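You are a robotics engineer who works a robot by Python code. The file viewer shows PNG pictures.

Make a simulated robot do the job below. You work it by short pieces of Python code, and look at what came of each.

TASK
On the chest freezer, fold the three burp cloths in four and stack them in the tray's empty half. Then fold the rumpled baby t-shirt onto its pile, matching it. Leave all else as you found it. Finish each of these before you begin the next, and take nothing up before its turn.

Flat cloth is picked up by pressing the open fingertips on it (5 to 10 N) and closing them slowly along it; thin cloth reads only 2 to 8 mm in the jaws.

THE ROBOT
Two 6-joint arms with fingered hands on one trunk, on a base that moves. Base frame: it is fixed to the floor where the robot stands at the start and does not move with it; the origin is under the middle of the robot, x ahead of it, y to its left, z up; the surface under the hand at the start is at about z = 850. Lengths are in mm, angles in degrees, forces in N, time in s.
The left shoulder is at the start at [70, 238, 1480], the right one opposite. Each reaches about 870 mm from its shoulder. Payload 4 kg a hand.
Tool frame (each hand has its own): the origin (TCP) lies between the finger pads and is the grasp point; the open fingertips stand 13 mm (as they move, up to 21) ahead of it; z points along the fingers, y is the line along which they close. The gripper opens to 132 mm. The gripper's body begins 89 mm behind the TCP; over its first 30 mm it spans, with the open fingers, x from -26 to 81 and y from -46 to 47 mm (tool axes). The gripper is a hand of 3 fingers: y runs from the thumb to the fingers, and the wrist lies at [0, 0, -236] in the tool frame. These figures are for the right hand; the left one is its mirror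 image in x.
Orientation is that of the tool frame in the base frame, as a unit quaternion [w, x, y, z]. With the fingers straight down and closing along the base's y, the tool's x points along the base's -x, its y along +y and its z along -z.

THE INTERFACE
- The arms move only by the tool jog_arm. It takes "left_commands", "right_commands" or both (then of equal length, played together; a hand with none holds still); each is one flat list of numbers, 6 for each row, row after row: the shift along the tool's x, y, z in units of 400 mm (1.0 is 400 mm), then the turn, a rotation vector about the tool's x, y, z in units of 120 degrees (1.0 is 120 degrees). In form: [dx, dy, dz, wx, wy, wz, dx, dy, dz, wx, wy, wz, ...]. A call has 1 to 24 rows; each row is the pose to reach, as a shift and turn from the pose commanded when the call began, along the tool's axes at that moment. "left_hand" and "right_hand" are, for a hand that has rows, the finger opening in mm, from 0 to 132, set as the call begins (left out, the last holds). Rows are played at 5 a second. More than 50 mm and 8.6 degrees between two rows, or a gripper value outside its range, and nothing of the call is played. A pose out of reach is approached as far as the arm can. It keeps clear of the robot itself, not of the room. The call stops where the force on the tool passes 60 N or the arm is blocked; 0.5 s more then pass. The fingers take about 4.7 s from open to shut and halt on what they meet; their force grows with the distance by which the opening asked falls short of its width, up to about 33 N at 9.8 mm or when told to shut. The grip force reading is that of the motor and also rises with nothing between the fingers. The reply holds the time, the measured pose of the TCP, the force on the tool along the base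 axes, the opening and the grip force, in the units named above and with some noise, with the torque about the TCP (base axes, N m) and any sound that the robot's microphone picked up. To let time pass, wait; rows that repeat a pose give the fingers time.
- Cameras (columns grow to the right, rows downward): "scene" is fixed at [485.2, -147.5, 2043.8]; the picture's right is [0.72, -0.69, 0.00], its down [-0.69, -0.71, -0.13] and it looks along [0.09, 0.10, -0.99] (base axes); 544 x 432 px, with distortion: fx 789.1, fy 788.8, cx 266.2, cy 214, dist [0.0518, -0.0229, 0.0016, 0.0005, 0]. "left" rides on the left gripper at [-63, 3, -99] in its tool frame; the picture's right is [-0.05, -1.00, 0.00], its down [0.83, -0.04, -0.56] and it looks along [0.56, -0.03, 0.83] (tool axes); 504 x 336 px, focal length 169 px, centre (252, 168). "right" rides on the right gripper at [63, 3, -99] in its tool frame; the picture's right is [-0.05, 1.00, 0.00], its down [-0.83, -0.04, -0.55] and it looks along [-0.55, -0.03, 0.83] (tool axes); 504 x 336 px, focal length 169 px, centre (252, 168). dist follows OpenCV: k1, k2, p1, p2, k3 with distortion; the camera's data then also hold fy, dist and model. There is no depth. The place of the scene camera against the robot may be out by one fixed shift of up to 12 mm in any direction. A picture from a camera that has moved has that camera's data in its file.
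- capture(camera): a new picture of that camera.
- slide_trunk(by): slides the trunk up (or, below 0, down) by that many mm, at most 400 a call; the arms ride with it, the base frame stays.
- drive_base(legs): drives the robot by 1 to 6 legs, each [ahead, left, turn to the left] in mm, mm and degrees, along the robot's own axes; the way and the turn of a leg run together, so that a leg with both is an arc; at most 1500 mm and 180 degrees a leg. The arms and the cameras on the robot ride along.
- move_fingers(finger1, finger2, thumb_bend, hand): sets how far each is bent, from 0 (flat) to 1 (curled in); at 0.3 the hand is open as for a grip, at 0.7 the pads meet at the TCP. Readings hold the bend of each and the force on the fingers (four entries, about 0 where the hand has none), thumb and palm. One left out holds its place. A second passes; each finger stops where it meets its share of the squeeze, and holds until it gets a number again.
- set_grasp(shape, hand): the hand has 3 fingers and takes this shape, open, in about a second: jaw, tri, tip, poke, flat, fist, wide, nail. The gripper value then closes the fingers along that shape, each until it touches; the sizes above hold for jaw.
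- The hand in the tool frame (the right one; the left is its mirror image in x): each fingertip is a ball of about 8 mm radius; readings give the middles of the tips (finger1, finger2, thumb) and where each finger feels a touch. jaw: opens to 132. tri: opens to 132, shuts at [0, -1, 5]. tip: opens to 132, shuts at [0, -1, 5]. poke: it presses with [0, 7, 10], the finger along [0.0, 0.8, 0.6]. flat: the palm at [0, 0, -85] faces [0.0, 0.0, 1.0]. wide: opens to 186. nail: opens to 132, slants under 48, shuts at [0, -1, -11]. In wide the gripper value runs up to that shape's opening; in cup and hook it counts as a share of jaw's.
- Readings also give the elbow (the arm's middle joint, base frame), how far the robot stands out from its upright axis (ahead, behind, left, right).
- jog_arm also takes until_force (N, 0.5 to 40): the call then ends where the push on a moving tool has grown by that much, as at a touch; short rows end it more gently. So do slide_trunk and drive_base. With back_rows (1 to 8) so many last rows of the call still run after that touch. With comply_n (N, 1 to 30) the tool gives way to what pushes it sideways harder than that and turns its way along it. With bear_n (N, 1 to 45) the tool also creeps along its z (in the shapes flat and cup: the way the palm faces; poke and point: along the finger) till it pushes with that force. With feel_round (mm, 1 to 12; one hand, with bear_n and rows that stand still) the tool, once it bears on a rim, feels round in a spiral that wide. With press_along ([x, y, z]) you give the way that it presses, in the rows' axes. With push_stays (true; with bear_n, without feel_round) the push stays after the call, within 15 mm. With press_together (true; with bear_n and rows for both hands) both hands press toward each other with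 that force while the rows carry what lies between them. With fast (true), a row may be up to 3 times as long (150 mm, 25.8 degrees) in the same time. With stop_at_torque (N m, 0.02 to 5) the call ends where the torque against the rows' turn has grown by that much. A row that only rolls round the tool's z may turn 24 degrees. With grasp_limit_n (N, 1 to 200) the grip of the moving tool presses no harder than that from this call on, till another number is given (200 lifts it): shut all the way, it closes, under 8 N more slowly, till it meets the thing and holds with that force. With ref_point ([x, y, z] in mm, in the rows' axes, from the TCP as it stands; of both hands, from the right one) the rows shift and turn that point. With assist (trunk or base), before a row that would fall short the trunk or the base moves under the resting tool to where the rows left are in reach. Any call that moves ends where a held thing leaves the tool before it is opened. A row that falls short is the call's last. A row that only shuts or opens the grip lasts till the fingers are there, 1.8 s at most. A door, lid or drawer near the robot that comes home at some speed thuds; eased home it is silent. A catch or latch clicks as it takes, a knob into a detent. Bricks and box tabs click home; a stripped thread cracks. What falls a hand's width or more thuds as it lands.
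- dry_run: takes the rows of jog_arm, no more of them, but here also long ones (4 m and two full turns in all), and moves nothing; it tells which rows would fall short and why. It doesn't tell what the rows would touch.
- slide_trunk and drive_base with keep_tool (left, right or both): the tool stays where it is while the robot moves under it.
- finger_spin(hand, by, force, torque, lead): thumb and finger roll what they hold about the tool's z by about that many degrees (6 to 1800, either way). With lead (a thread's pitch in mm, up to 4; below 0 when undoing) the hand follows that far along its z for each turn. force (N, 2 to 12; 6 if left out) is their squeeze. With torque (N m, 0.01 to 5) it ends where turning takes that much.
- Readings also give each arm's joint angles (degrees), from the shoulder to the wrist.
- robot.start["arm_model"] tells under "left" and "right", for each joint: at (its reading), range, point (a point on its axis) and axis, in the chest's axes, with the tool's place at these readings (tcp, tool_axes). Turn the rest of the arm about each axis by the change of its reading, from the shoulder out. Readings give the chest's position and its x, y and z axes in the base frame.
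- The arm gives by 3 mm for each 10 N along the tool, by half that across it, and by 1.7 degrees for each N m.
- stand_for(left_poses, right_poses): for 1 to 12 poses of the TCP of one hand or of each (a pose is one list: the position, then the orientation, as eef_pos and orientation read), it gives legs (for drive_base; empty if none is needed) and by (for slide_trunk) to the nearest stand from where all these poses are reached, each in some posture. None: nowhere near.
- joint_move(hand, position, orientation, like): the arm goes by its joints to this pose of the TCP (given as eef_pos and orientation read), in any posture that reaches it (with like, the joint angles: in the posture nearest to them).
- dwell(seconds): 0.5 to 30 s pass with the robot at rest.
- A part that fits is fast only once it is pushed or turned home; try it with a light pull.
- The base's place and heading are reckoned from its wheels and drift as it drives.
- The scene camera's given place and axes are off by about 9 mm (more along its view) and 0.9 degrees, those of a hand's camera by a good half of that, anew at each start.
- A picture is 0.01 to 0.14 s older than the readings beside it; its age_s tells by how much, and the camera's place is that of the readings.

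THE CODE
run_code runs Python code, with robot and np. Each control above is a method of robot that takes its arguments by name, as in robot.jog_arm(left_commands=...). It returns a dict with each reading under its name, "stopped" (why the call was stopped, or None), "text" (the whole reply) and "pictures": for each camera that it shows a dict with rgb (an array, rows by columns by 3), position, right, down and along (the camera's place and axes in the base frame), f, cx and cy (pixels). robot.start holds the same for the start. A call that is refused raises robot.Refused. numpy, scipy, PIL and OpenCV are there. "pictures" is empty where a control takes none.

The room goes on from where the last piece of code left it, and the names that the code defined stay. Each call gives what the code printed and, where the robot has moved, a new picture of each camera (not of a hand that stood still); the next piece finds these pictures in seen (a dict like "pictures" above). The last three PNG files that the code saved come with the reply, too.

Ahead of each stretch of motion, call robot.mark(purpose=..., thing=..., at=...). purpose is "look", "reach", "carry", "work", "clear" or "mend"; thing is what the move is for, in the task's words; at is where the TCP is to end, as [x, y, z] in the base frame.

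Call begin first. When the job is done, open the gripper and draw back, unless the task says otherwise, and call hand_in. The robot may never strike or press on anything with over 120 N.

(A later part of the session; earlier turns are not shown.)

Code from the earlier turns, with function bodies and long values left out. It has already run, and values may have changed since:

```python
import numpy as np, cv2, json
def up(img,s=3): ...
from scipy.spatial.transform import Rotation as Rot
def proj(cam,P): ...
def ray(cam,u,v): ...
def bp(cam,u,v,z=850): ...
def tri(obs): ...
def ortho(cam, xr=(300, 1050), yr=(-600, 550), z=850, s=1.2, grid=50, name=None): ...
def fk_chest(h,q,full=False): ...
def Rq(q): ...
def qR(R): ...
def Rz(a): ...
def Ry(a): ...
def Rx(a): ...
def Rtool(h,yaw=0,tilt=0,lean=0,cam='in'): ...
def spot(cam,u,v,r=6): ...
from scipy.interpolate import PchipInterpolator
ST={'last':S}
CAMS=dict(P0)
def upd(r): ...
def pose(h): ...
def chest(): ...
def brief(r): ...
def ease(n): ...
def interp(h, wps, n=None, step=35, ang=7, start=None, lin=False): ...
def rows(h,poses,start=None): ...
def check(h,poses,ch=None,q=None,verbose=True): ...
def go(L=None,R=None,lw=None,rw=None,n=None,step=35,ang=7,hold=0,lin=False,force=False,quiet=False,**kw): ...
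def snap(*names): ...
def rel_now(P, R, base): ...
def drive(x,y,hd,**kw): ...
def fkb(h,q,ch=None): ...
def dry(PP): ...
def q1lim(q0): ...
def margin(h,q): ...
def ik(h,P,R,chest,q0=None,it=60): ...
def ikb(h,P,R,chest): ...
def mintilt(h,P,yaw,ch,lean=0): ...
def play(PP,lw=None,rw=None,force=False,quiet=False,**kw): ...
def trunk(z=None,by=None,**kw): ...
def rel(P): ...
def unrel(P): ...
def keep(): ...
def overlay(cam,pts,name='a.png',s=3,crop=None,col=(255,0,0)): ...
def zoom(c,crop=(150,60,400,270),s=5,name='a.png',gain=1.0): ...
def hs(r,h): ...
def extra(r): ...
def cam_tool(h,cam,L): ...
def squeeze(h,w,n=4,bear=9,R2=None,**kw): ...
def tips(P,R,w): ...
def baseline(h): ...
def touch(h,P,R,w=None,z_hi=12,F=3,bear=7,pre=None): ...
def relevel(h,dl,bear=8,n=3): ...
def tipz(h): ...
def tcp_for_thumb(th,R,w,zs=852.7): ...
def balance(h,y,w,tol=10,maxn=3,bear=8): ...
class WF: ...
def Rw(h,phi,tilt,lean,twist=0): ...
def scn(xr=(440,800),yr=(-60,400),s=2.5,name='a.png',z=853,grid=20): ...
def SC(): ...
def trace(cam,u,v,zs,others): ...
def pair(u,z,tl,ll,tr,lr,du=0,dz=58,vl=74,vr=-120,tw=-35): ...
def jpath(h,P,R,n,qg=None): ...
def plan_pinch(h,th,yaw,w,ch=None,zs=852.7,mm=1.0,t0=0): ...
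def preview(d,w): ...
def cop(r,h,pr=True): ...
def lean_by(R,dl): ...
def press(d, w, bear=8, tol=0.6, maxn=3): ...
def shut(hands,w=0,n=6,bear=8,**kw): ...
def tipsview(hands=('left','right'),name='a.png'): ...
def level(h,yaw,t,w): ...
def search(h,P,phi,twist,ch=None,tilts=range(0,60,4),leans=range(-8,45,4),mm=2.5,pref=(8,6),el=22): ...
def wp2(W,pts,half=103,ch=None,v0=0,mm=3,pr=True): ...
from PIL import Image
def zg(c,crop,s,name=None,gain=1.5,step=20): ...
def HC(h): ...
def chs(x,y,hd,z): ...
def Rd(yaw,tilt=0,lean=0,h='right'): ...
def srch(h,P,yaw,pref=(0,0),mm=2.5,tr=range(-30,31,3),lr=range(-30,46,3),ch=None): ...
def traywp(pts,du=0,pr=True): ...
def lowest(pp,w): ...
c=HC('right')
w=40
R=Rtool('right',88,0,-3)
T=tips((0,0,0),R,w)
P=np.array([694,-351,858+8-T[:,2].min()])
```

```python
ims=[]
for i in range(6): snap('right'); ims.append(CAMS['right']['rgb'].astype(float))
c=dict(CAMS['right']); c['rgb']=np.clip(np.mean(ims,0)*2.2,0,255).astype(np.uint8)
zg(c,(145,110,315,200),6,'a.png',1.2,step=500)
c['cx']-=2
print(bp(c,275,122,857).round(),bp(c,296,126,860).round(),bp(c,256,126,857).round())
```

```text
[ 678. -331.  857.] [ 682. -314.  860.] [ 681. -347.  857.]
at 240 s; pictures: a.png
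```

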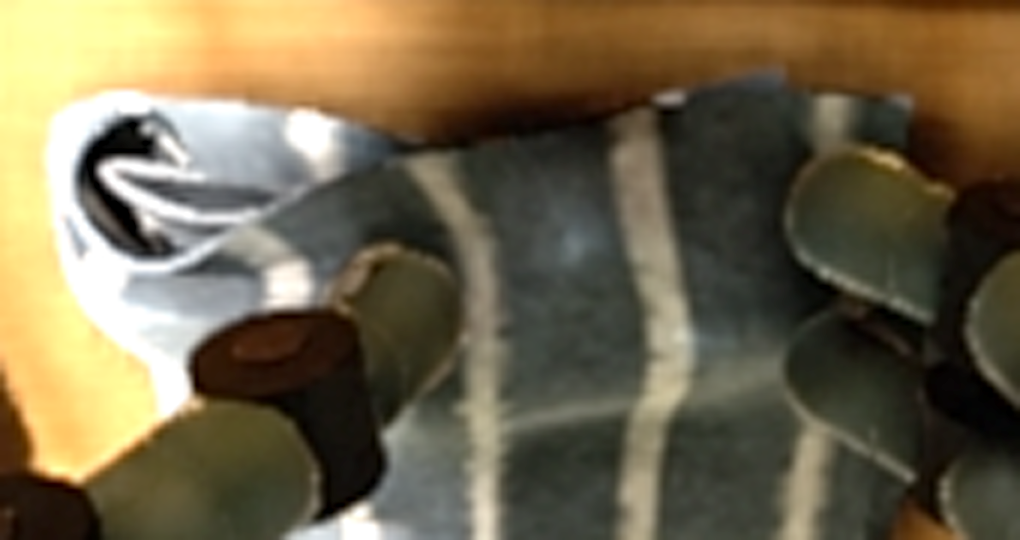

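```python
press({'right':(P,R)},w)
r=shut(['right'],16,4,grasp_limit_n=15)
r=shut(['right'],0,4,bear=5,grasp_limit_n=15)
snap('right'); zg('right',(130,60,370,230),4,'a.png',1.9)
P1,R1=pose('right')
r=go(R=[(P1+[4,0,50],None)],step=12)
snap('right','scene'); zg('right',(130,60,370,260),4,'b.png',1.9);
```

```text
right cop 17.4 Fz -9.0 z 874.0 lean -2.4 w 39.5 ff [0.0, 0.0, 0.0, 0.0, 0.1, 0.0]
   right cop 17.5 Fz -8.7 z 874.2 lean -1.9 w 40.1 ff [0.0, 0.1, 0.0, 0.0, 0.0, 0.0]
   right cop 20.2 Fz -7.2 z 874.6 lean -1.0 w 40.1 ff [0.1, 0.0, 0.1, 0.1, 0.0, 0.0]
   right cop 13.6 Fz -5.8 z 874.2 lean -0.2 w 40.9 ff [0.0, 0.0, 0.1, 0.0, 0.1, 0.0]
[] 247.9
right [694.6, -349.2, 872.1] F [0.0, 0.9, 7.6] w 12.3 gf 1.2 ff [0.0, 0.1, 0.0, 0.0, 0.0, 0.1] tips [[11.6, 9.9, 4.8], [-11.4, 12.6, 4.1], [-0.8, -12.9, 2.3]] touch None
[] 249.0
right [694.8, -349.3, 872.3] F [-0.5, 1.4, 4.7] w 9.9 gf 15.0 ff [0.0, 0.1, 0.0, 0.0, 0.1, 0.0] tips [[12.1, 7.1, 4.2], [-12.0, 11.4, 3.0], [-0.6, -7.9, 1.4]] touch None
NOTE ["right joints allow a turn about the tool's z of: [220.0, -120.0]"]
t 250.4 stopped None
  left [384.8, 407.8, 985.5] F [-0.4, 0.1, 0.1] w 43.3 gf 0.1 q [18.5, 0.8, 0.0, 97.4, 7.4, -107.0, -12.5]
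  right [698.4, -350.3, 920.1] F [0.2, 0.2, 0.5] w 7.4 gf 15.3 q [-28.6, 75.1, 0.0, 89.8, 74.9, -61.5, -51.3]
at 250 s; pictures: scene, right, a.png, b.png
```

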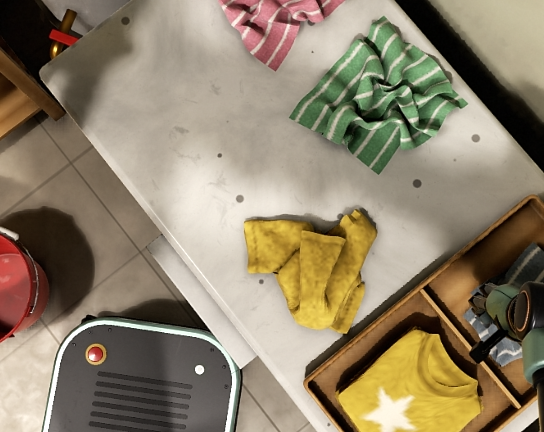

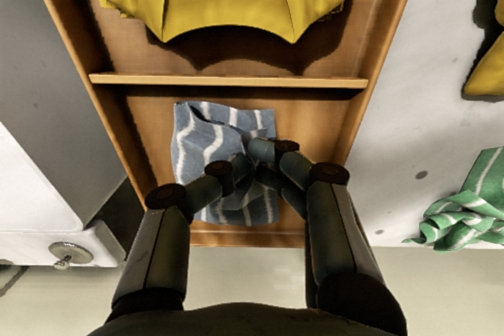

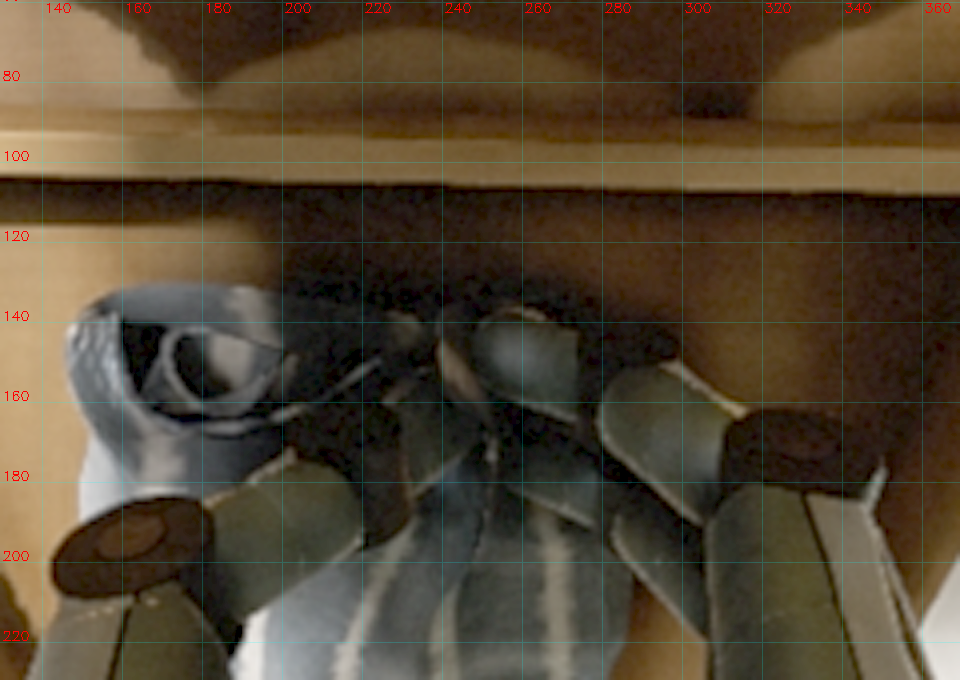

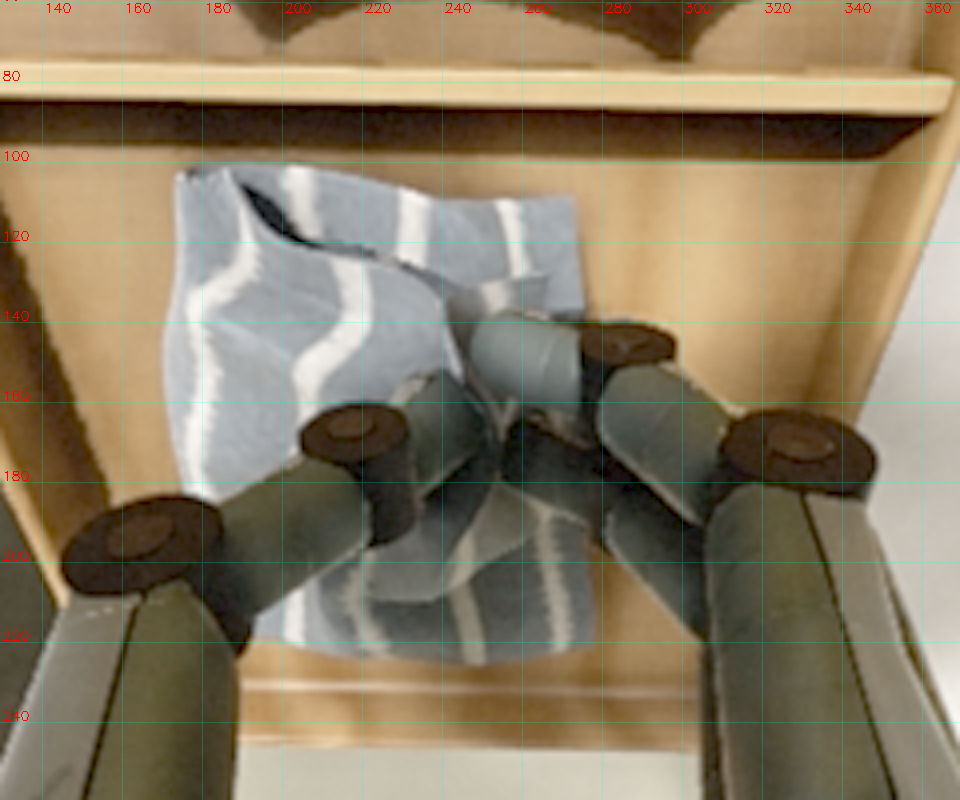

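```python
c=HC('right')
ortho(c,(640,860),(-470,-250),z=860,s=4.2,grid=20,name='a.png'); zg('scene',(440,220,544,380),6,'b.png',1.6,step=500);
```

```text
at 250 s; pictures: a.png, b.png
```

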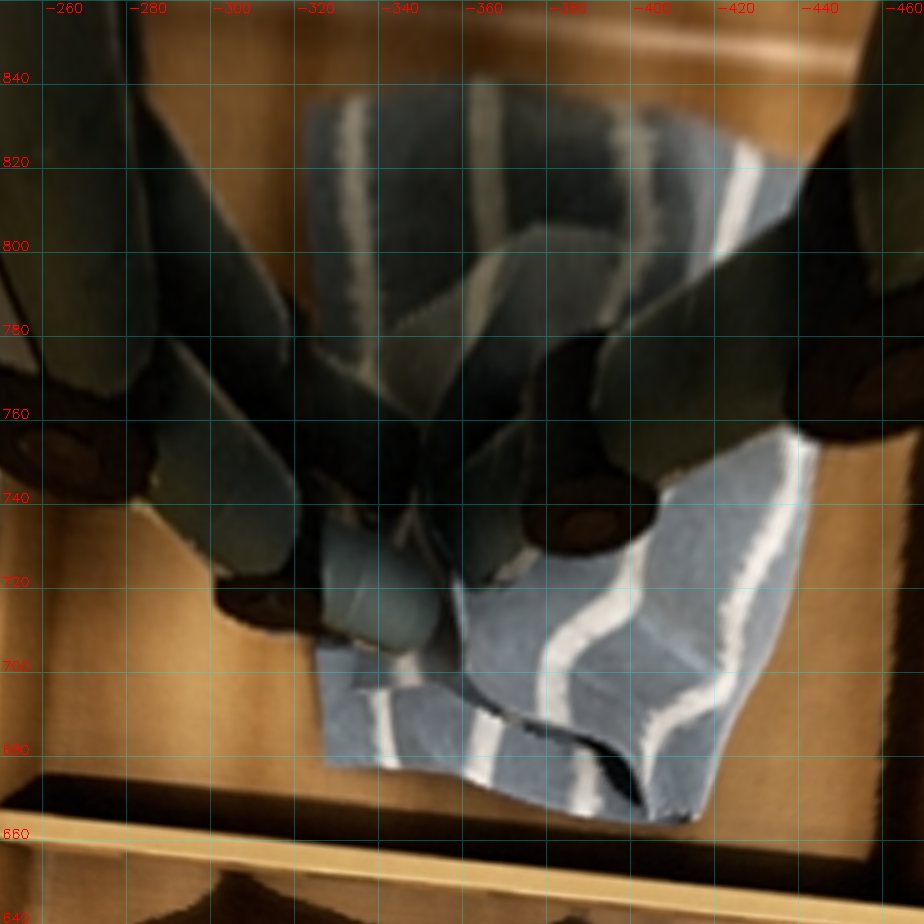

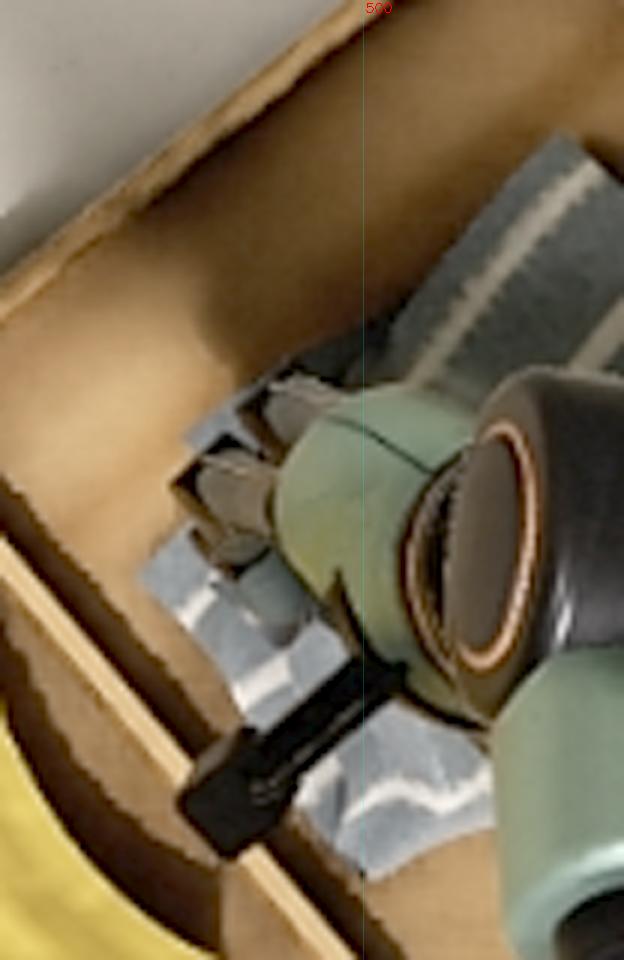

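```python
from scipy.optimize import minimize
def qfree(h,P,Rpref,q0,wq=0.15,mm=5,ch=None):
    # posture reaching P, orientation as near Rpref as limits allow, near q0
    ch=ch or chest(); idx=[0,1,3,4,5,6]; q0=np.array(q0,float)
    def full(x): q=q0.copy(); q[idx]=x; return q
    def cost(x):
        q=full(x); p,r=fkb(h,q,ch)
        a=np.degrees(Rot.from_matrix(r@Rpref.T).magnitude())
        return np.sum((p-P)**2)*2+a**2+wq*np.sum((q-q0)**2)+200*max(0,mm-margin(h,q))**2+50*max(0,25-q[3])**2+20*max(0,q[1]-72)**2
    x=minimize(cost,q0[idx],method='BFGS').x; q=full(x); p,r=fkb(h,q,ch)
    return q,p,r,np.degrees(Rot.from_matrix(r@Rpref.T).magnitude())
def qpath(h,qs,n,q0=None):
    q0=np.array(ST['last'][h+'_joint angles'],float) if q0 is None else q0
    Q=np.array([q0]+list(qs)); pr=[fkb(h,q) for q in Q]
    d=[max(np.linalg.norm(pr[i+1][0]-pr[i][0])/35,np.degrees(Rot.from_matrix(pr[i+1][1]@pr[i][1].T).magnitude())/6.5,1e-3) for i in range(len(Q)-1)]
    s=np.r_[0,np.cumsum(d)]; f=PchipInterpolator(s,Q)
    if n is None: n=int(np.ceil(s[-1]*1.25))
    off=pose(h)[0]-pr[0][0]; out=[]
    for t in ease(n):
        p,r=fkb(h,f(min(t,1)*s[-1])); out.append((p+off*(1-t),r))
    return out
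def steps(h,pp):
    pp=[pose(h)]+pp
    return round(max(np.linalg.norm(a[0]-b[0]) for a,b in zip(pp,pp[1:])),1),round(max(np.degrees(Rot.from_matrix(a[1]@b[1].T).magnitude()) for a,b in zip(pp,pp[1:])),1)
q=np.array(ST['last']['right_joint angles']); qs=[]
for P,Rp in (((725,-335,1020),Rtool('right',70,-15,0)),((740,-310,1150),Rtool('right',50,-15,20)),((720,-260,1280),Rtool('right',35,-10,35)),((620,-30,1310),Rtool('right',25,5,45)),((520,150,1300),Rtool('right',15,25,45))):
    q,p,r_,a=qfree('right',np.array(P,float),Rp,q); qs.append(q); print(q.round(),p.round(),round(a),r_[:,2].round(2),round(margin('right',q)))
pp=qpath('right',qs,None); print(len(pp),steps('right',pp)); print([p.round().astype(int).tolist() for p,_ in pp[::2]])
```

```text
[-11.  73.   0.  96.  62. -90. -28.] [ 727. -334. 1018.] 16 [ 0.01 -0.22 -0.98] 25
[   8.   74.    0.  102.   62. -110.   -3.] [ 745. -306. 1147.] 29 [ 0.06 -0.27 -0.96] 5
[  24.   81.    0.  108.   79. -111.   19.] [ 736. -244. 1274.] 27 [ 0.18 -0.02 -0.98] 4
[  32.   56.    0.  139.   71. -103.   48.] [ 622.  -31. 1310.] 17 [ 0.37  0.52 -0.77] 5
[  25.   -4.    0.  137.   41. -110.   32.] [ 523.  147. 1300.] 32 [ 0.05  0.86 -0.5 ] 5
30 (np.float64(43.3), np.float64(6.4))
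[[702, -348, 931], [713, -344, 962], [726, -336, 1007], [732, -323, 1060], [738, -314, 1119], [754, -288, 1181], [744, -255, 1249], [732, -228, 1282], [705, -165, 1294], [661, -92, 1302], [625, -38, 1309], [610, 5, 1308], [589, 53, 1304], [563, 98, 1302], [535, 133, 1300]]
at 250 s; pictures: none, as the robot has not moved
```

```python
pp=qpath('right',qs[:3],24); print(steps('right',pp))
robot.mark(purpose='mend',thing='blue burp cloth: shake it out',at=[736,-244,1274])
r=play({'right':pp})
snap('right','scene'); Image.fromarray(up(CAMS['right']['rgb'],2)).save('a.png')
```

```text
(np.float64(20.2), np.float64(4.1))
NOTE ["right joints allow a turn about the tool's z of: [150.0, -190.0]"]
t 255.8 stopped None
  left [385.0, 407.9, 985.5] F [-0.5, -0.1, 0.0] w 43.3 gf 0.0 q [18.5, 0.8, 0.0, 97.5, 7.4, -107.2, -12.5]
  right [736.6, -243.1, 1274.3] F [-0.1, -0.2, 0.3] w 7.0 gf 14.7 q [17.3, 91.3, 0.0, 108.7, 87.4, -101.0, 20.1]
at 256 s; pictures: scene, right, a.png
```

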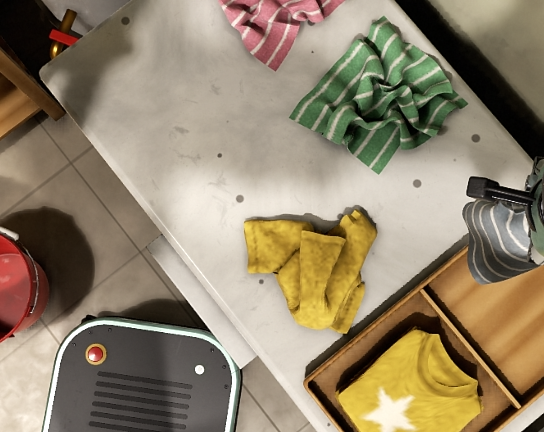

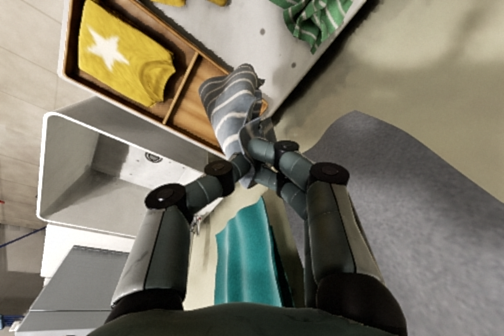

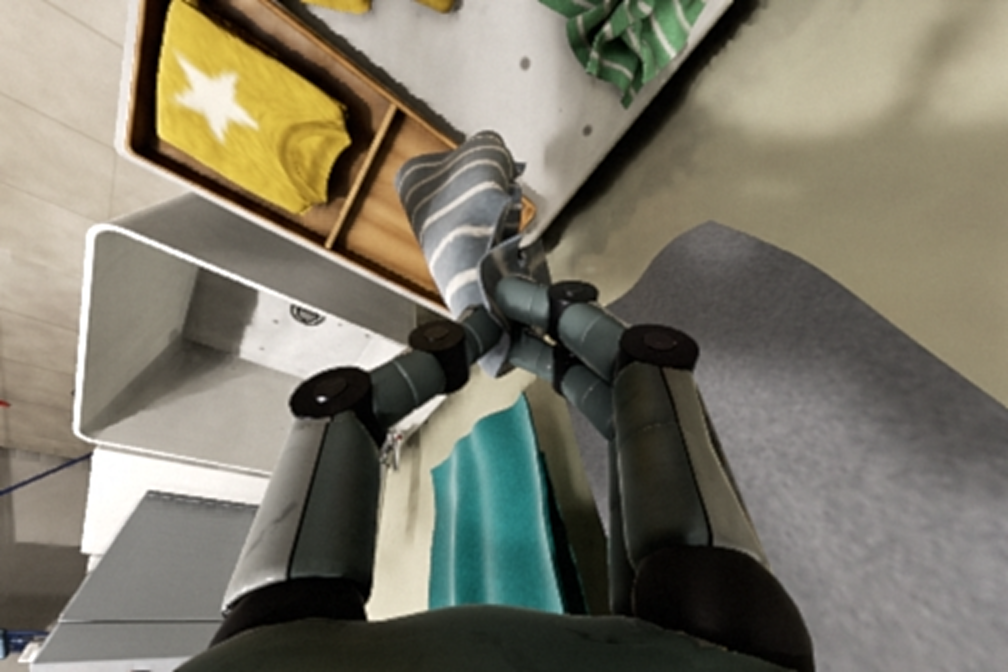

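```python
q=np.array(ST['last']['right_joint angles']); qs=[]
for P,Rp in (((640,-60,1305),Rtool('right',25,5,40)),((500,130,1295),Rtool('right',15,30,40)),((392,190,1200),Rtool('right',10,45,20)),((392,190,1050),Rtool('right',5,40,10)),((400,190,915),Rtool('right',0,35,5))):
    q,p,r_,a=qfree('right',np.array(P,float),Rp,q,wq=0.05); qs.append(q); print(q.round(),p.round(),round(a),r_[:,2].round(2),r_[:,1].round(2),round(margin('right',q)))
pp=qpath('right',qs,None); print(len(pp),steps('right',pp)); print([p.round().astype(int).tolist() for p,_ in pp[::2]])
print(dry({'right':pp[::2]})['text'][:400])
```

```text
[ 28.  69.   0. 139.  73. -95.  53.] [ 641.  -61. 1305.] 8 [ 0.43  0.44 -0.79] [0.71 0.37 0.59] 5
[  25.    3.    0.  139.   51. -110.   40.] [ 503.  129. 1295.] 30 [-0.03  0.85 -0.52] [0.79 0.34 0.51] 5
[  2.  -6.   0. 121.  76. -93.  25.] [ 408.  171. 1199.] 49 [-0.53  0.84 -0.14] [0.83 0.54 0.13] 4
[ -5.  -6.   0. 103.  72. -88.  15.] [ 404.  177. 1048.] 49 [-0.52  0.83 -0.21] [ 0.86  0.5  -0.11] 4
[ -3.  -6.   0.  82.  66. -78.   7.] [407. 182. 914.] 45 [-0.45  0.83 -0.33] [ 0.89  0.39 -0.24] 4
34 (np.float64(44.2), np.float64(8.9))
[[732, -228, 1280], [716, -190, 1289], [690, -145, 1296], [661, -99, 1301], [643, -59, 1303], [626, -8, 1293], [580, 61, 1284], [524, 117, 1290], [492, 137, 1289], [449, 155, 1263], [415, 166, 1231], [410, 174, 1186], [408, 176, 1123], [404, 177, 1062], [405, 180, 1013], [406, 182, 968], [407, 182, 929]]
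every row is in reach
right fingertips at the last pose, as now bent (base frame): [[412.0, 192.0, 936.0], [413.0, 184.0, 914.0], [400.0, 179.0, 929.0]]
at 259 s; pictures: scene
```

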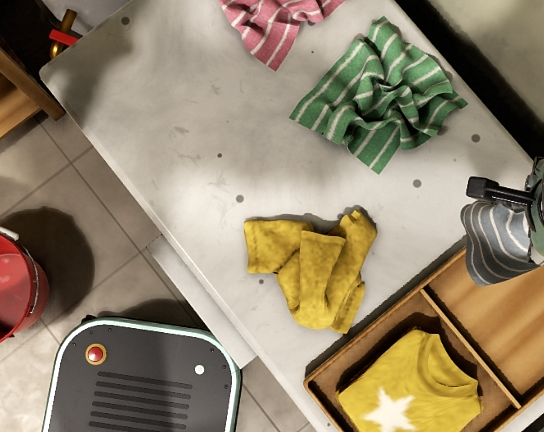

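```python
q=np.array(ST['last']['right_joint angles']); qs=[]
for P,Rp in (((660,-130,1300),Rtool('right',10,0,20)),((560,-70,1300),Rtool('right',-20,10,20))):
    q,p,r_,a=qfree('right',np.array(P,float),Rp,q,wq=0.05); qs.append(q); print(q.round(),p.round(),round(a),r_[:,2].round(2),r_[:,1].round(2),round(margin('right',q)),rel(p).round())
ch2=chs(86,-122,62,1402)
print(fkb('right',qs[-1],ch2)[0].round())
q=qs[-1]
for P,Rp in (((410,185,1280),Rtool('right',-20,10,10)),((400,190,1100),Rtool('right',-40,0,0)),((400,190,905),Rtool('right',-45,0,0)),((560,190,885),Rtool('right',-45,0,0)),((720,190,885),Rtool('right',-45,0,0))):
    q,p,r_,a=qfree('right',np.array(P,float),Rp,q,wq=0.02,ch=ch2); print(q.round(),p.round(),round(a),r_[:,2].round(2),r_[:,1].round(2),round(margin('right',q)))
```

```text
[  31.   72.    0.  131.   79. -109.   63.] [ 660. -131. 1300.] 9 [ 0.34  0.2  -0.92] [0.9  0.19 0.38] 6 [ 428. -379. 1300.]
[  35.   62.    0.  139.   93. -110.  103.] [ 561.  -73. 1300.] 25 [ 0.13  0.39 -0.91] [ 0.98 -0.16  0.07] 5 [ 384. -274. 1300.]
[ 511.   94. 1299.]
[  29.   29.    0.  139.   76. -110.  133.] [ 414.  183. 1279.] 47 [-0.36  0.58 -0.73] [ 0.87 -0.06 -0.48] 5
[   2.    6.    0.  135.   38. -110.  125.] [ 402.  189. 1099.] 35 [-0.29  0.5  -0.82] [ 0.68 -0.5  -0.55] 5
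[   2.   -5.    0.  101.   15. -104.  111.] [402. 189. 905.] 20 [-0.3   0.14 -0.94] [ 0.65 -0.69 -0.32] 5
[ 14.   5.   0.  85.   5. -99. 107.] [560. 190. 885.] 0 [ 0.    0.01 -1.  ] [ 0.71 -0.71 -0.  ] 15
[ 33.  19.   0.  53.  15. -86.  96.] [720. 190. 885.] 2 [ 0.02  0.01 -1.  ] [ 0.7  -0.71  0.01] 29
at 259 s; pictures: none, as the robot has not moved
```

```python
pp=qpath('right',qs,16); print(steps('right',pp))
robot.mark(purpose='mend',thing="blue burp cloth: to the lid's front edge to draw it flat",at=[400,190,905])
r=play({'right':pp})
drive(86,-122,62)
q=np.array(ST['last']['right_joint angles']); qs=[]
for P,Rp in (((405,175,1275),Rtool('right',-15,10,10)),((392,190,1120),Rtool('right',-35,0,0))):
    q,p,r_,a=qfree('right',np.array(P,float),Rp,q,wq=0.02); qs.append(q); print(q.round(),p.round(),round(a))
pp=qpath('right',qs,20); print(steps('right',pp),[p.round().astype(int).tolist() for p,_ in pp[::2]])
snap('right','scene'); Image.fromarray(up(CAMS['right']['rgb'],2)).save('a.png')
```

```text
(np.float64(21.2), np.float64(4.9))
NOTE ["right joints allow a turn about the tool's z of: [80.0, -260.0]"]
t 263.7 stopped None
  left [384.8, 407.8, 985.5] F [-0.6, 0.0, 0.2] w 43.3 gf 0.1 q [18.5, 0.8, 0.0, 97.4, 7.3, -107.1, -12.5]
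  right [560.6, -73.6, 1298.5] F [-0.4, 0.3, 0.3] w 6.8 gf 14.9 q [17.3, 112.5, 0.0, 139.7, 112.8, -61.2, 91.9]
t 266.0 stopped None
  left [149.3, 452.1, 985.6] F [-0.5, -0.3, 0.0] w 43.3 gf 0.1 q [18.4, 0.8, 0.0, 97.4, 7.3, -107.1, -12.5]
  right [511.3, 88.9, 1299.0] F [-0.5, 0.3, 0.2] w 6.8 gf 15.2 q [17.4, 112.2, 0.0, 139.7, 112.7, -61.6, 91.9]
[83.1, -121.5, 61.7] [87.6, -118.3, 1402.6]
[  28.   30.    0.  139.   78. -110.  128.] [ 409.  173. 1274.] 46
[   3.    7.    0.  135.   43. -110.  124.] [ 394.  189. 1119.] 38
(np.float64(26.1), np.float64(4.0)) [[506, 90, 1298], [492, 94, 1293], [474, 104, 1284], [451, 122, 1274], [428, 146, 1269], [409, 175, 1274], [398, 201, 1268], [391, 214, 1236], [390, 212, 1187], [392, 197, 1138]]
at 267 s; pictures: scene, right, left, a.png
```

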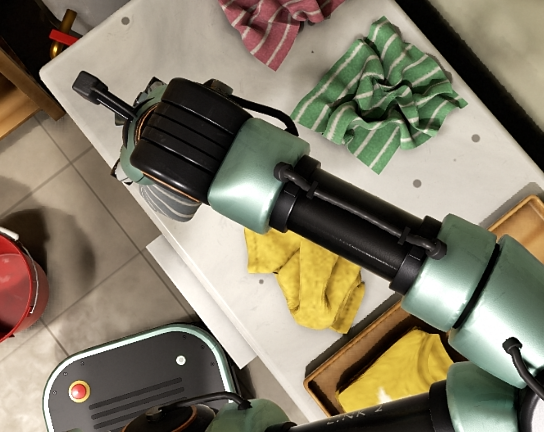

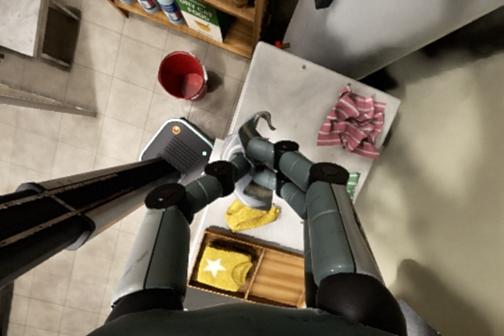

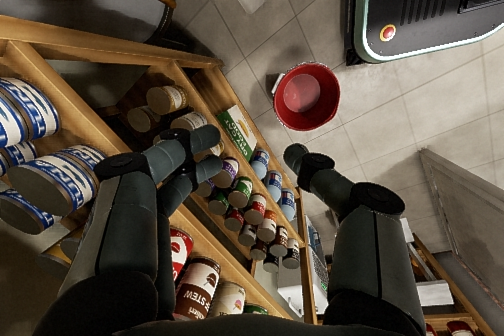

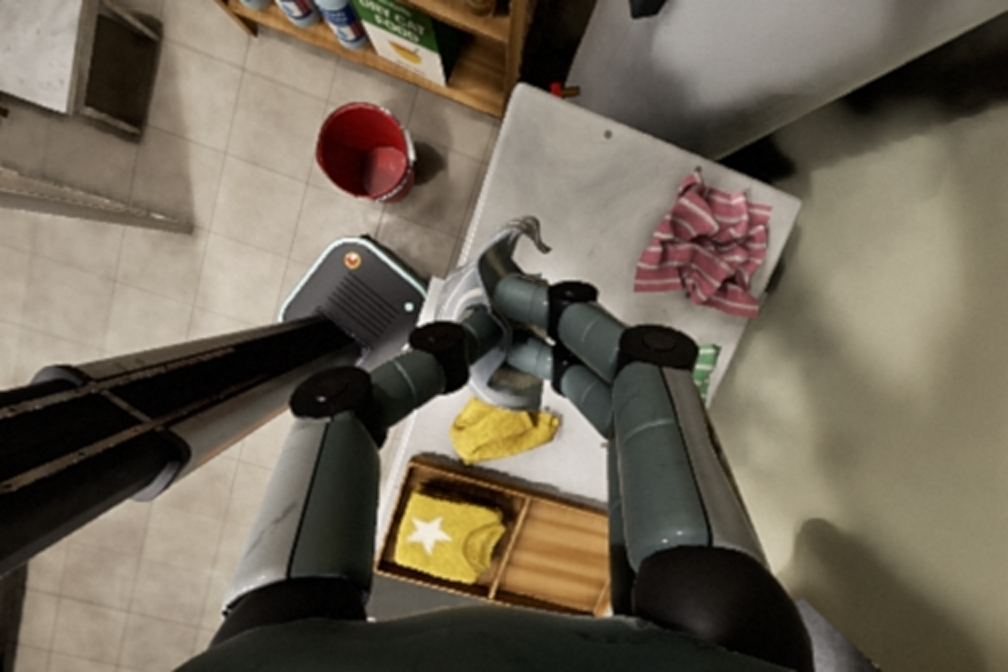

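```python
q=qs[-1]
for P,Rp in (((385,190,1000),Rtool('right',-40,0,0)),((395,190,905),Rtool('right',-42,0,0))):
    q,p,r_,a=qfree('right',np.array(P,float),Rp,q,wq=0.02); qs.append(q); print(q.round(),p.round(),round(a))
pp=qpath('right',qs,34); print(steps('right',pp),[p.round().astype(int).tolist() for p,_ in pp[::2]])
r=play({'right':pp})
snap('right','scene'); Image.fromarray(up(CAMS['right']['rgb'],2)).save('a.png')
```

```text
[  -1.   -5.    0.  119.   22. -110.  110.] [387. 189. 998.] 26
[   2.   -5.    0.  101.   16. -103.  108.] [397. 189. 905.] 21
(np.float64(30.8), np.float64(4.8)) [[507, 90, 1298], [495, 93, 1294], [481, 100, 1287], [464, 112, 1279], [445, 129, 1271], [425, 150, 1268], [409, 177, 1273], [402, 197, 1255], [398, 200, 1202], [395, 192, 1144], [396, 192, 1110], [395, 196, 1074], [389, 195, 1032], [388, 188, 994], [392, 184, 962], [395, 185, 935], [397, 187, 913]]
NOTE ["right joints allow a turn about the tool's z of: [40.0, -290.0]"]
NOTE ["right joints allow a turn about the tool's z of: [60.0, -280.0]"]
t 276.5 stopped None
  left [148.8, 452.7, 985.2] F [-0.3, -0.4, 0.1] w 43.3 gf 0.0 q [18.4, 0.8, 0.0, 97.4, 7.3, -107.0, -12.5]
  right [397.8, 188.6, 905.0] F [-0.3, 0.9, 0.4] w 6.8 gf 14.6 q [1.1, -5.0, 0.0, 102.0, 16.5, -103.2, 107.5]
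at 277 s; pictures: scene, right, a.png
```

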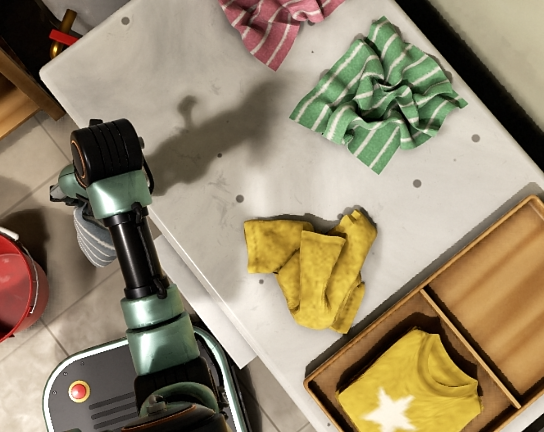

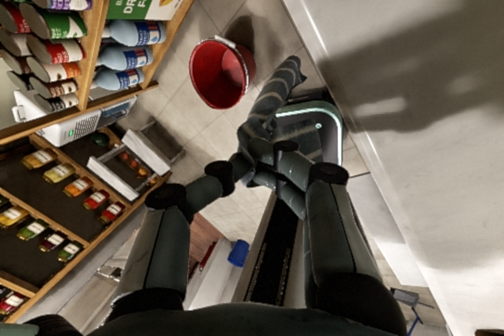

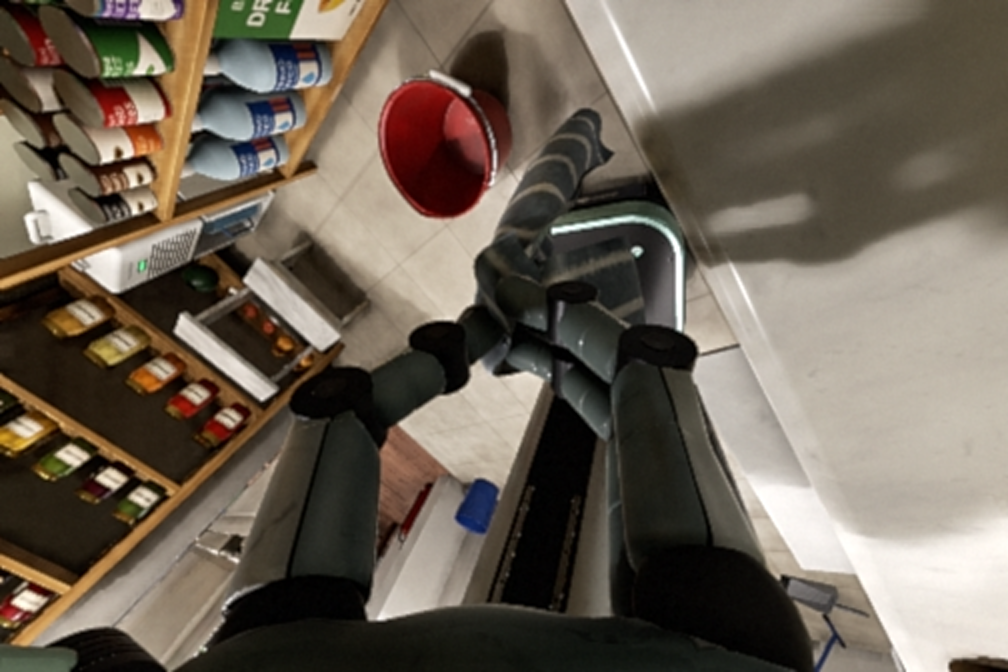

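```python
q=np.array(ST['last']['right_joint angles']); wps=[]
for P,Rp in (((460,190,890),Rtool('right',-42,0,0)),((540,192,884),Rtool('right',-42,0,0)),((640,195,884),Rtool('right',-42,0,0))):
    q,p,r_,a=qfree('right',np.array(P,float),Rp,q,wq=0.02); wps.append((np.array(P,float),r_)); print(q.round(),p.round(),round(a))
robot.mark(purpose='mend',thing="blue burp cloth: draw it flat over the lid's edge",at=[700,195,884])
r=go(R=wps,step=18)
snap('right','scene'); Image.fromarray(up(CAMS['right']['rgb'],2)).save('a.png'); scn((380,800),(-40,420),2,'b.png');
```

```text
[   7.   -5.    0.   95.    2. -102.  105.] [461. 190. 890.] 7
[ 13.   2.   0.  86.   2. -99. 104.] [540. 192. 884.] 0
[ 24.  12.   0.  69.  11. -93.  99.] [640. 195. 884.] 1
NOTE ["right joints allow a turn about the tool's z of: [70.0, -270.0]"]
t 280.6 stopped None
  left [148.9, 452.3, 985.4] F [-0.2, -0.3, 0.2] w 43.3 gf 0.2 q [18.3, 0.8, 0.0, 97.6, 7.3, -107.1, -12.5]
  right [640.2, 194.1, 884.1] F [-0.3, 0.1, 0.4] w 6.5 gf 15.0 q [23.0, 12.7, 0.0, 71.0, 11.2, -93.9, 99.5]
at 281 s; pictures: scene, right, a.png, b.png
```

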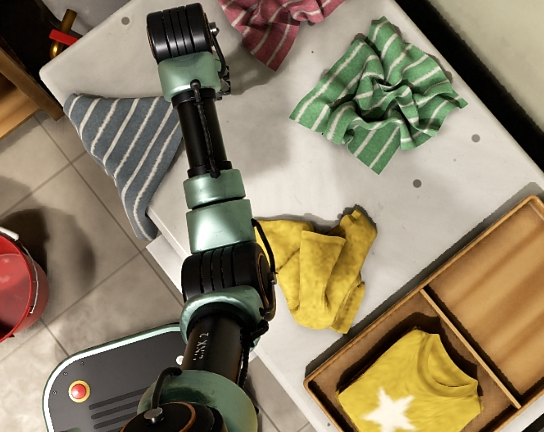

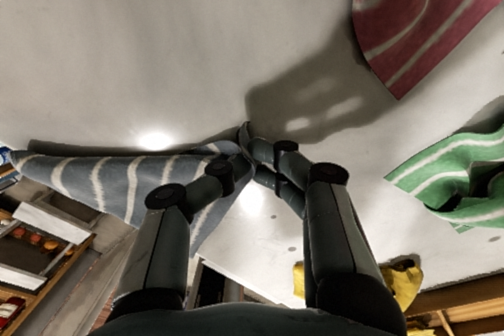

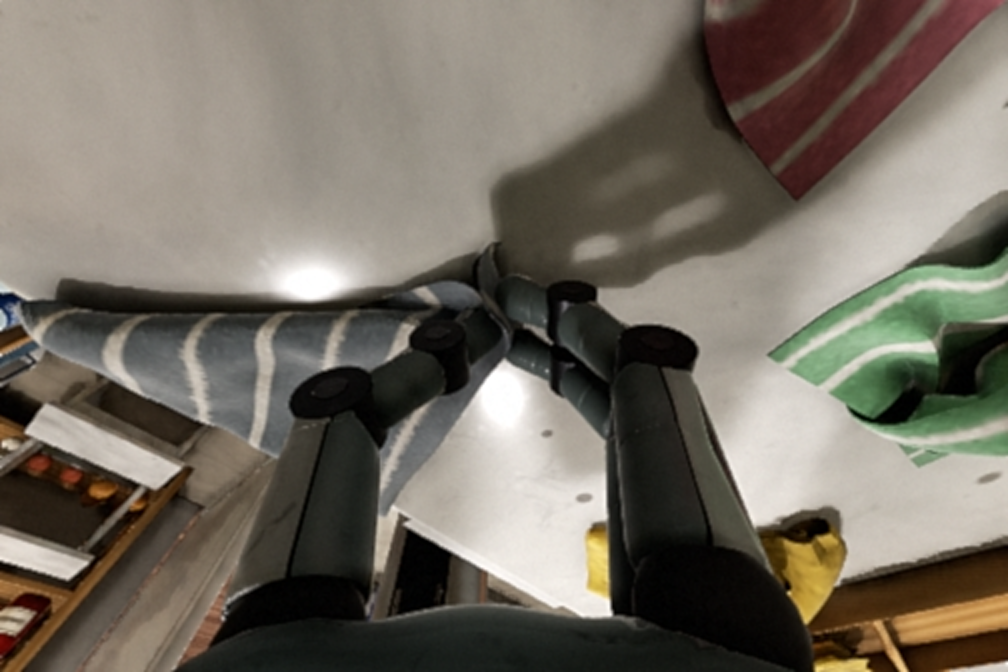

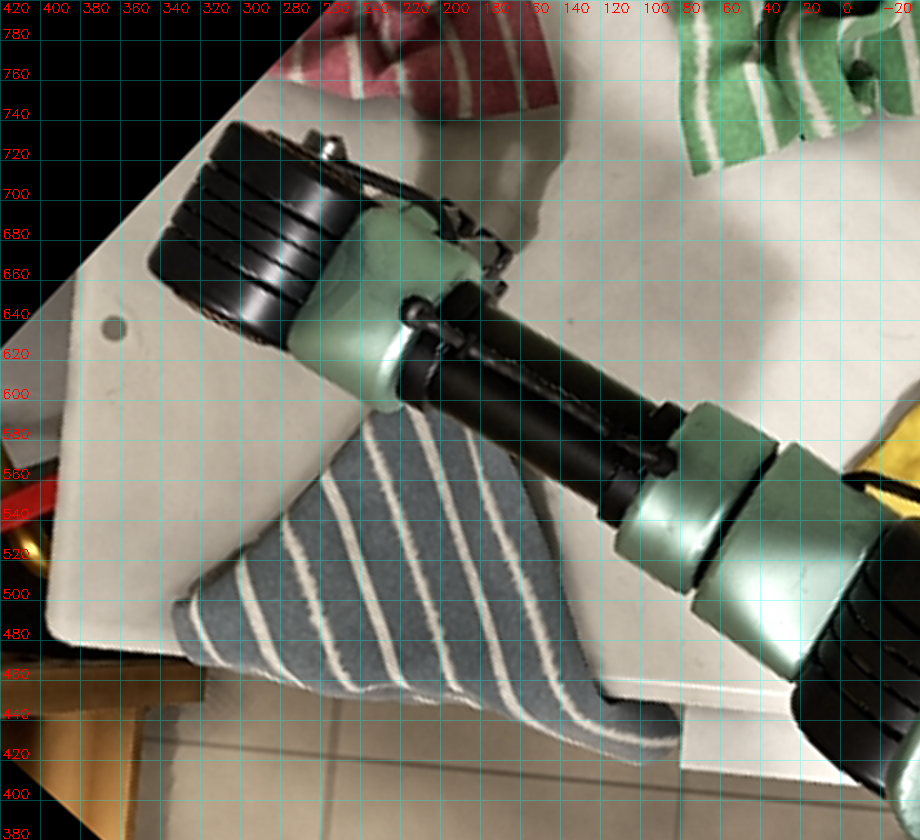

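```python
def avg(c,n=5):
    ims=[]
    for i in range(n): snap(c); ims.append(CAMS[c]['rgb'].astype(float))
    CAMS[c]=dict(CAMS[c]); CAMS[c]['rgb']=np.mean(ims,0).round().astype(np.uint8); return CAMS[c]
avg('right'); avg('scene')
zg('right',(0,105,270,240),4,'a.png',1.5,step=500); zg('scene',(50,80,200,250),6,'b.png',1.5,step=500);
```

```text
at 282 s; pictures: a.png, b.png
```

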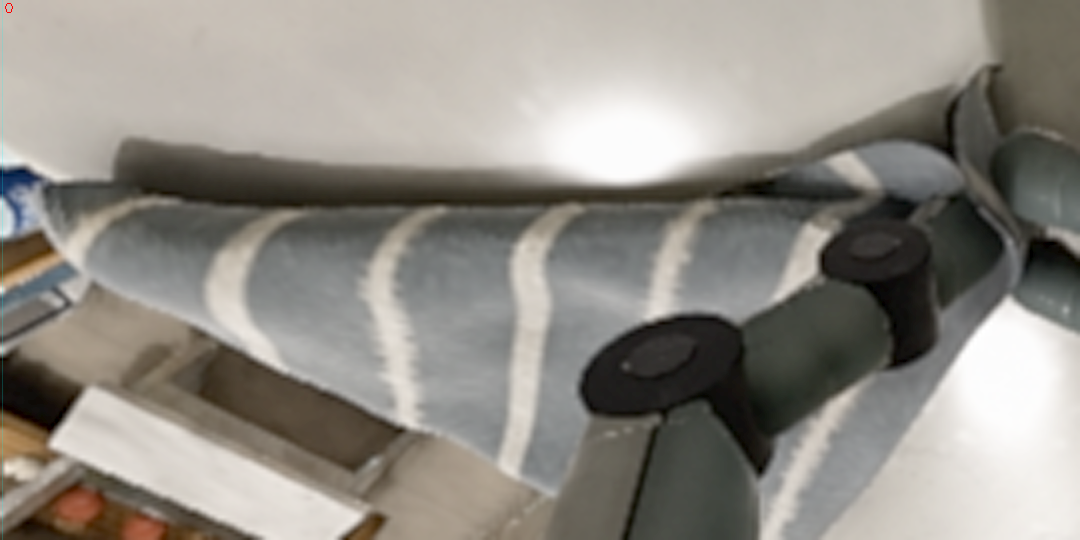

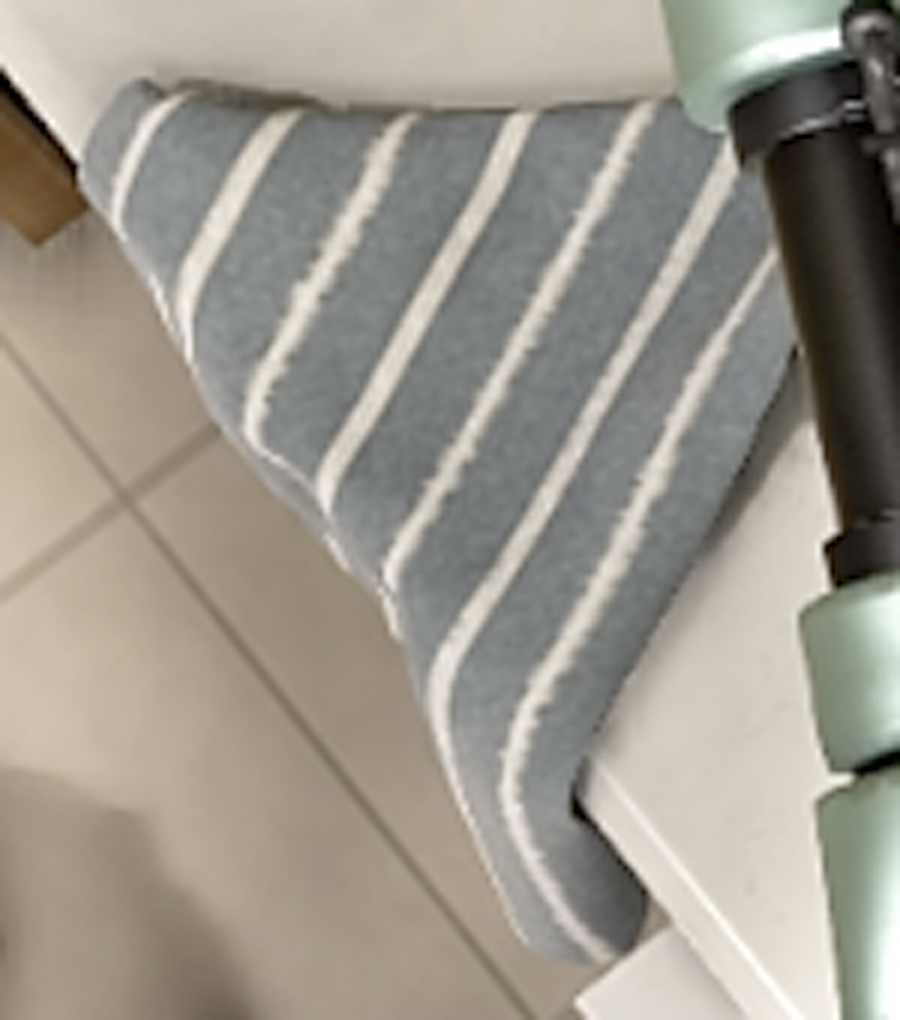

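```python
chN=chs(88,-84,31,1385)
for P in ((700,160,886),(700,140,886)):
    for ln in (0,10,20):
        R_=Rz(31)@Ry(-ln)@Rz(-31)@Rtool('right',-42,0,0)
        print(P,ln,[ (round(m,1),q.round().tolist()) for m,q in (ikb('right',np.array(P,float),R_,c_) for c_ in (chest(),chs(88,-84,31,1402)))])
```

```text
(700, 160, 886) 0 [(24.2, [26.0, 20.0, 0.0, 64.0, 18.0, -91.0, 95.0]), (-122.4, [63.0, -11.0, 0.0, 2.0, -6.0, -66.0, 86.0])]
(700, 160, 886) 10 [(30.2, [17.0, 20.0, 0.0, 76.0, 15.0, -85.0, 99.0]), (3.2, [43.0, -13.0, 0.0, 38.0, -11.0, -72.0, 84.0])]
(700, 160, 886) 20 [(29.3, [10.0, 20.0, 0.0, 84.0, 10.0, -77.0, 102.0]), (-1.3, [31.0, -14.0, 0.0, 55.0, -15.0, -67.0, 82.0])]
(700, 140, 886) 0 [(23.3, [22.0, 23.0, 0.0, 68.0, 21.0, -92.0, 95.0]), (-103.9, [60.0, -10.0, 0.0, 7.0, -5.0, -67.0, 84.0])]
(700, 140, 886) 10 [(29.9, [14.0, 23.0, 0.0, 79.0, 18.0, -85.0, 100.0]), (3.1, [38.0, -12.0, 0.0, 46.0, -11.0, -75.0, 81.0])]
(700, 140, 886) 20 [(32.0, [7.0, 22.0, 0.0, 87.0, 12.0, -77.0, 103.0]), (-0.8, [28.0, -13.0, 0.0, 60.0, -14.0, -69.0, 80.0])]
at 282 s; pictures: none, as the robot has not moved
```

```python
R_=Rz(31)@Ry(-10)@Rz(-31)@Rtool('right',-42,0,0)
r=go(R=[((700,135,888),R_)],step=16)
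robot.mark(purpose='mend',thing='blue burp cloth: its folded-under left corner',at=[550,305,870])
drive(88,-84,31,keep_tool='right')
snap('right','scene','left'); Image.fromarray(up(CAMS['left']['rgb'],2)).save('a.png'); scn((380,800),(-40,420),2,'b.png');
```

```text
NOTE ["right joints allow a turn about the tool's z of: [70.0, -270.0]"]
t 283.6 stopped None
  left [149.2, 452.5, 985.3] F [-0.4, -0.4, 0.3] w 43.3 gf 0.1 q [18.4, 0.8, 0.0, 97.5, 7.3, -107.1, -12.5]
  right [699.8, 135.6, 887.8] F [-0.2, -0.1, 0.6] w 6.5 gf 14.8 q [12.8, 23.7, 0.0, 81.3, 18.5, -86.0, 100.1]
t 288.7 stopped None
  left [438.6, 377.0, 984.9] F [-0.5, -0.1, -0.1] w 43.3 gf 0.1 q [18.3, 0.8, 0.0, 97.7, 7.3, -107.1, -12.5]
  right [700.4, 133.8, 887.3] F [-0.2, 0.1, 0.4] w 6.5 gf 14.8 q [36.5, -11.8, 0.0, 49.7, -11.2, -77.0, 81.1]
[86.4, -86.9, 30.7] [94.3, -79.8, 1402.9]
at 289 s; pictures: scene, right, left, a.png, b.png
```

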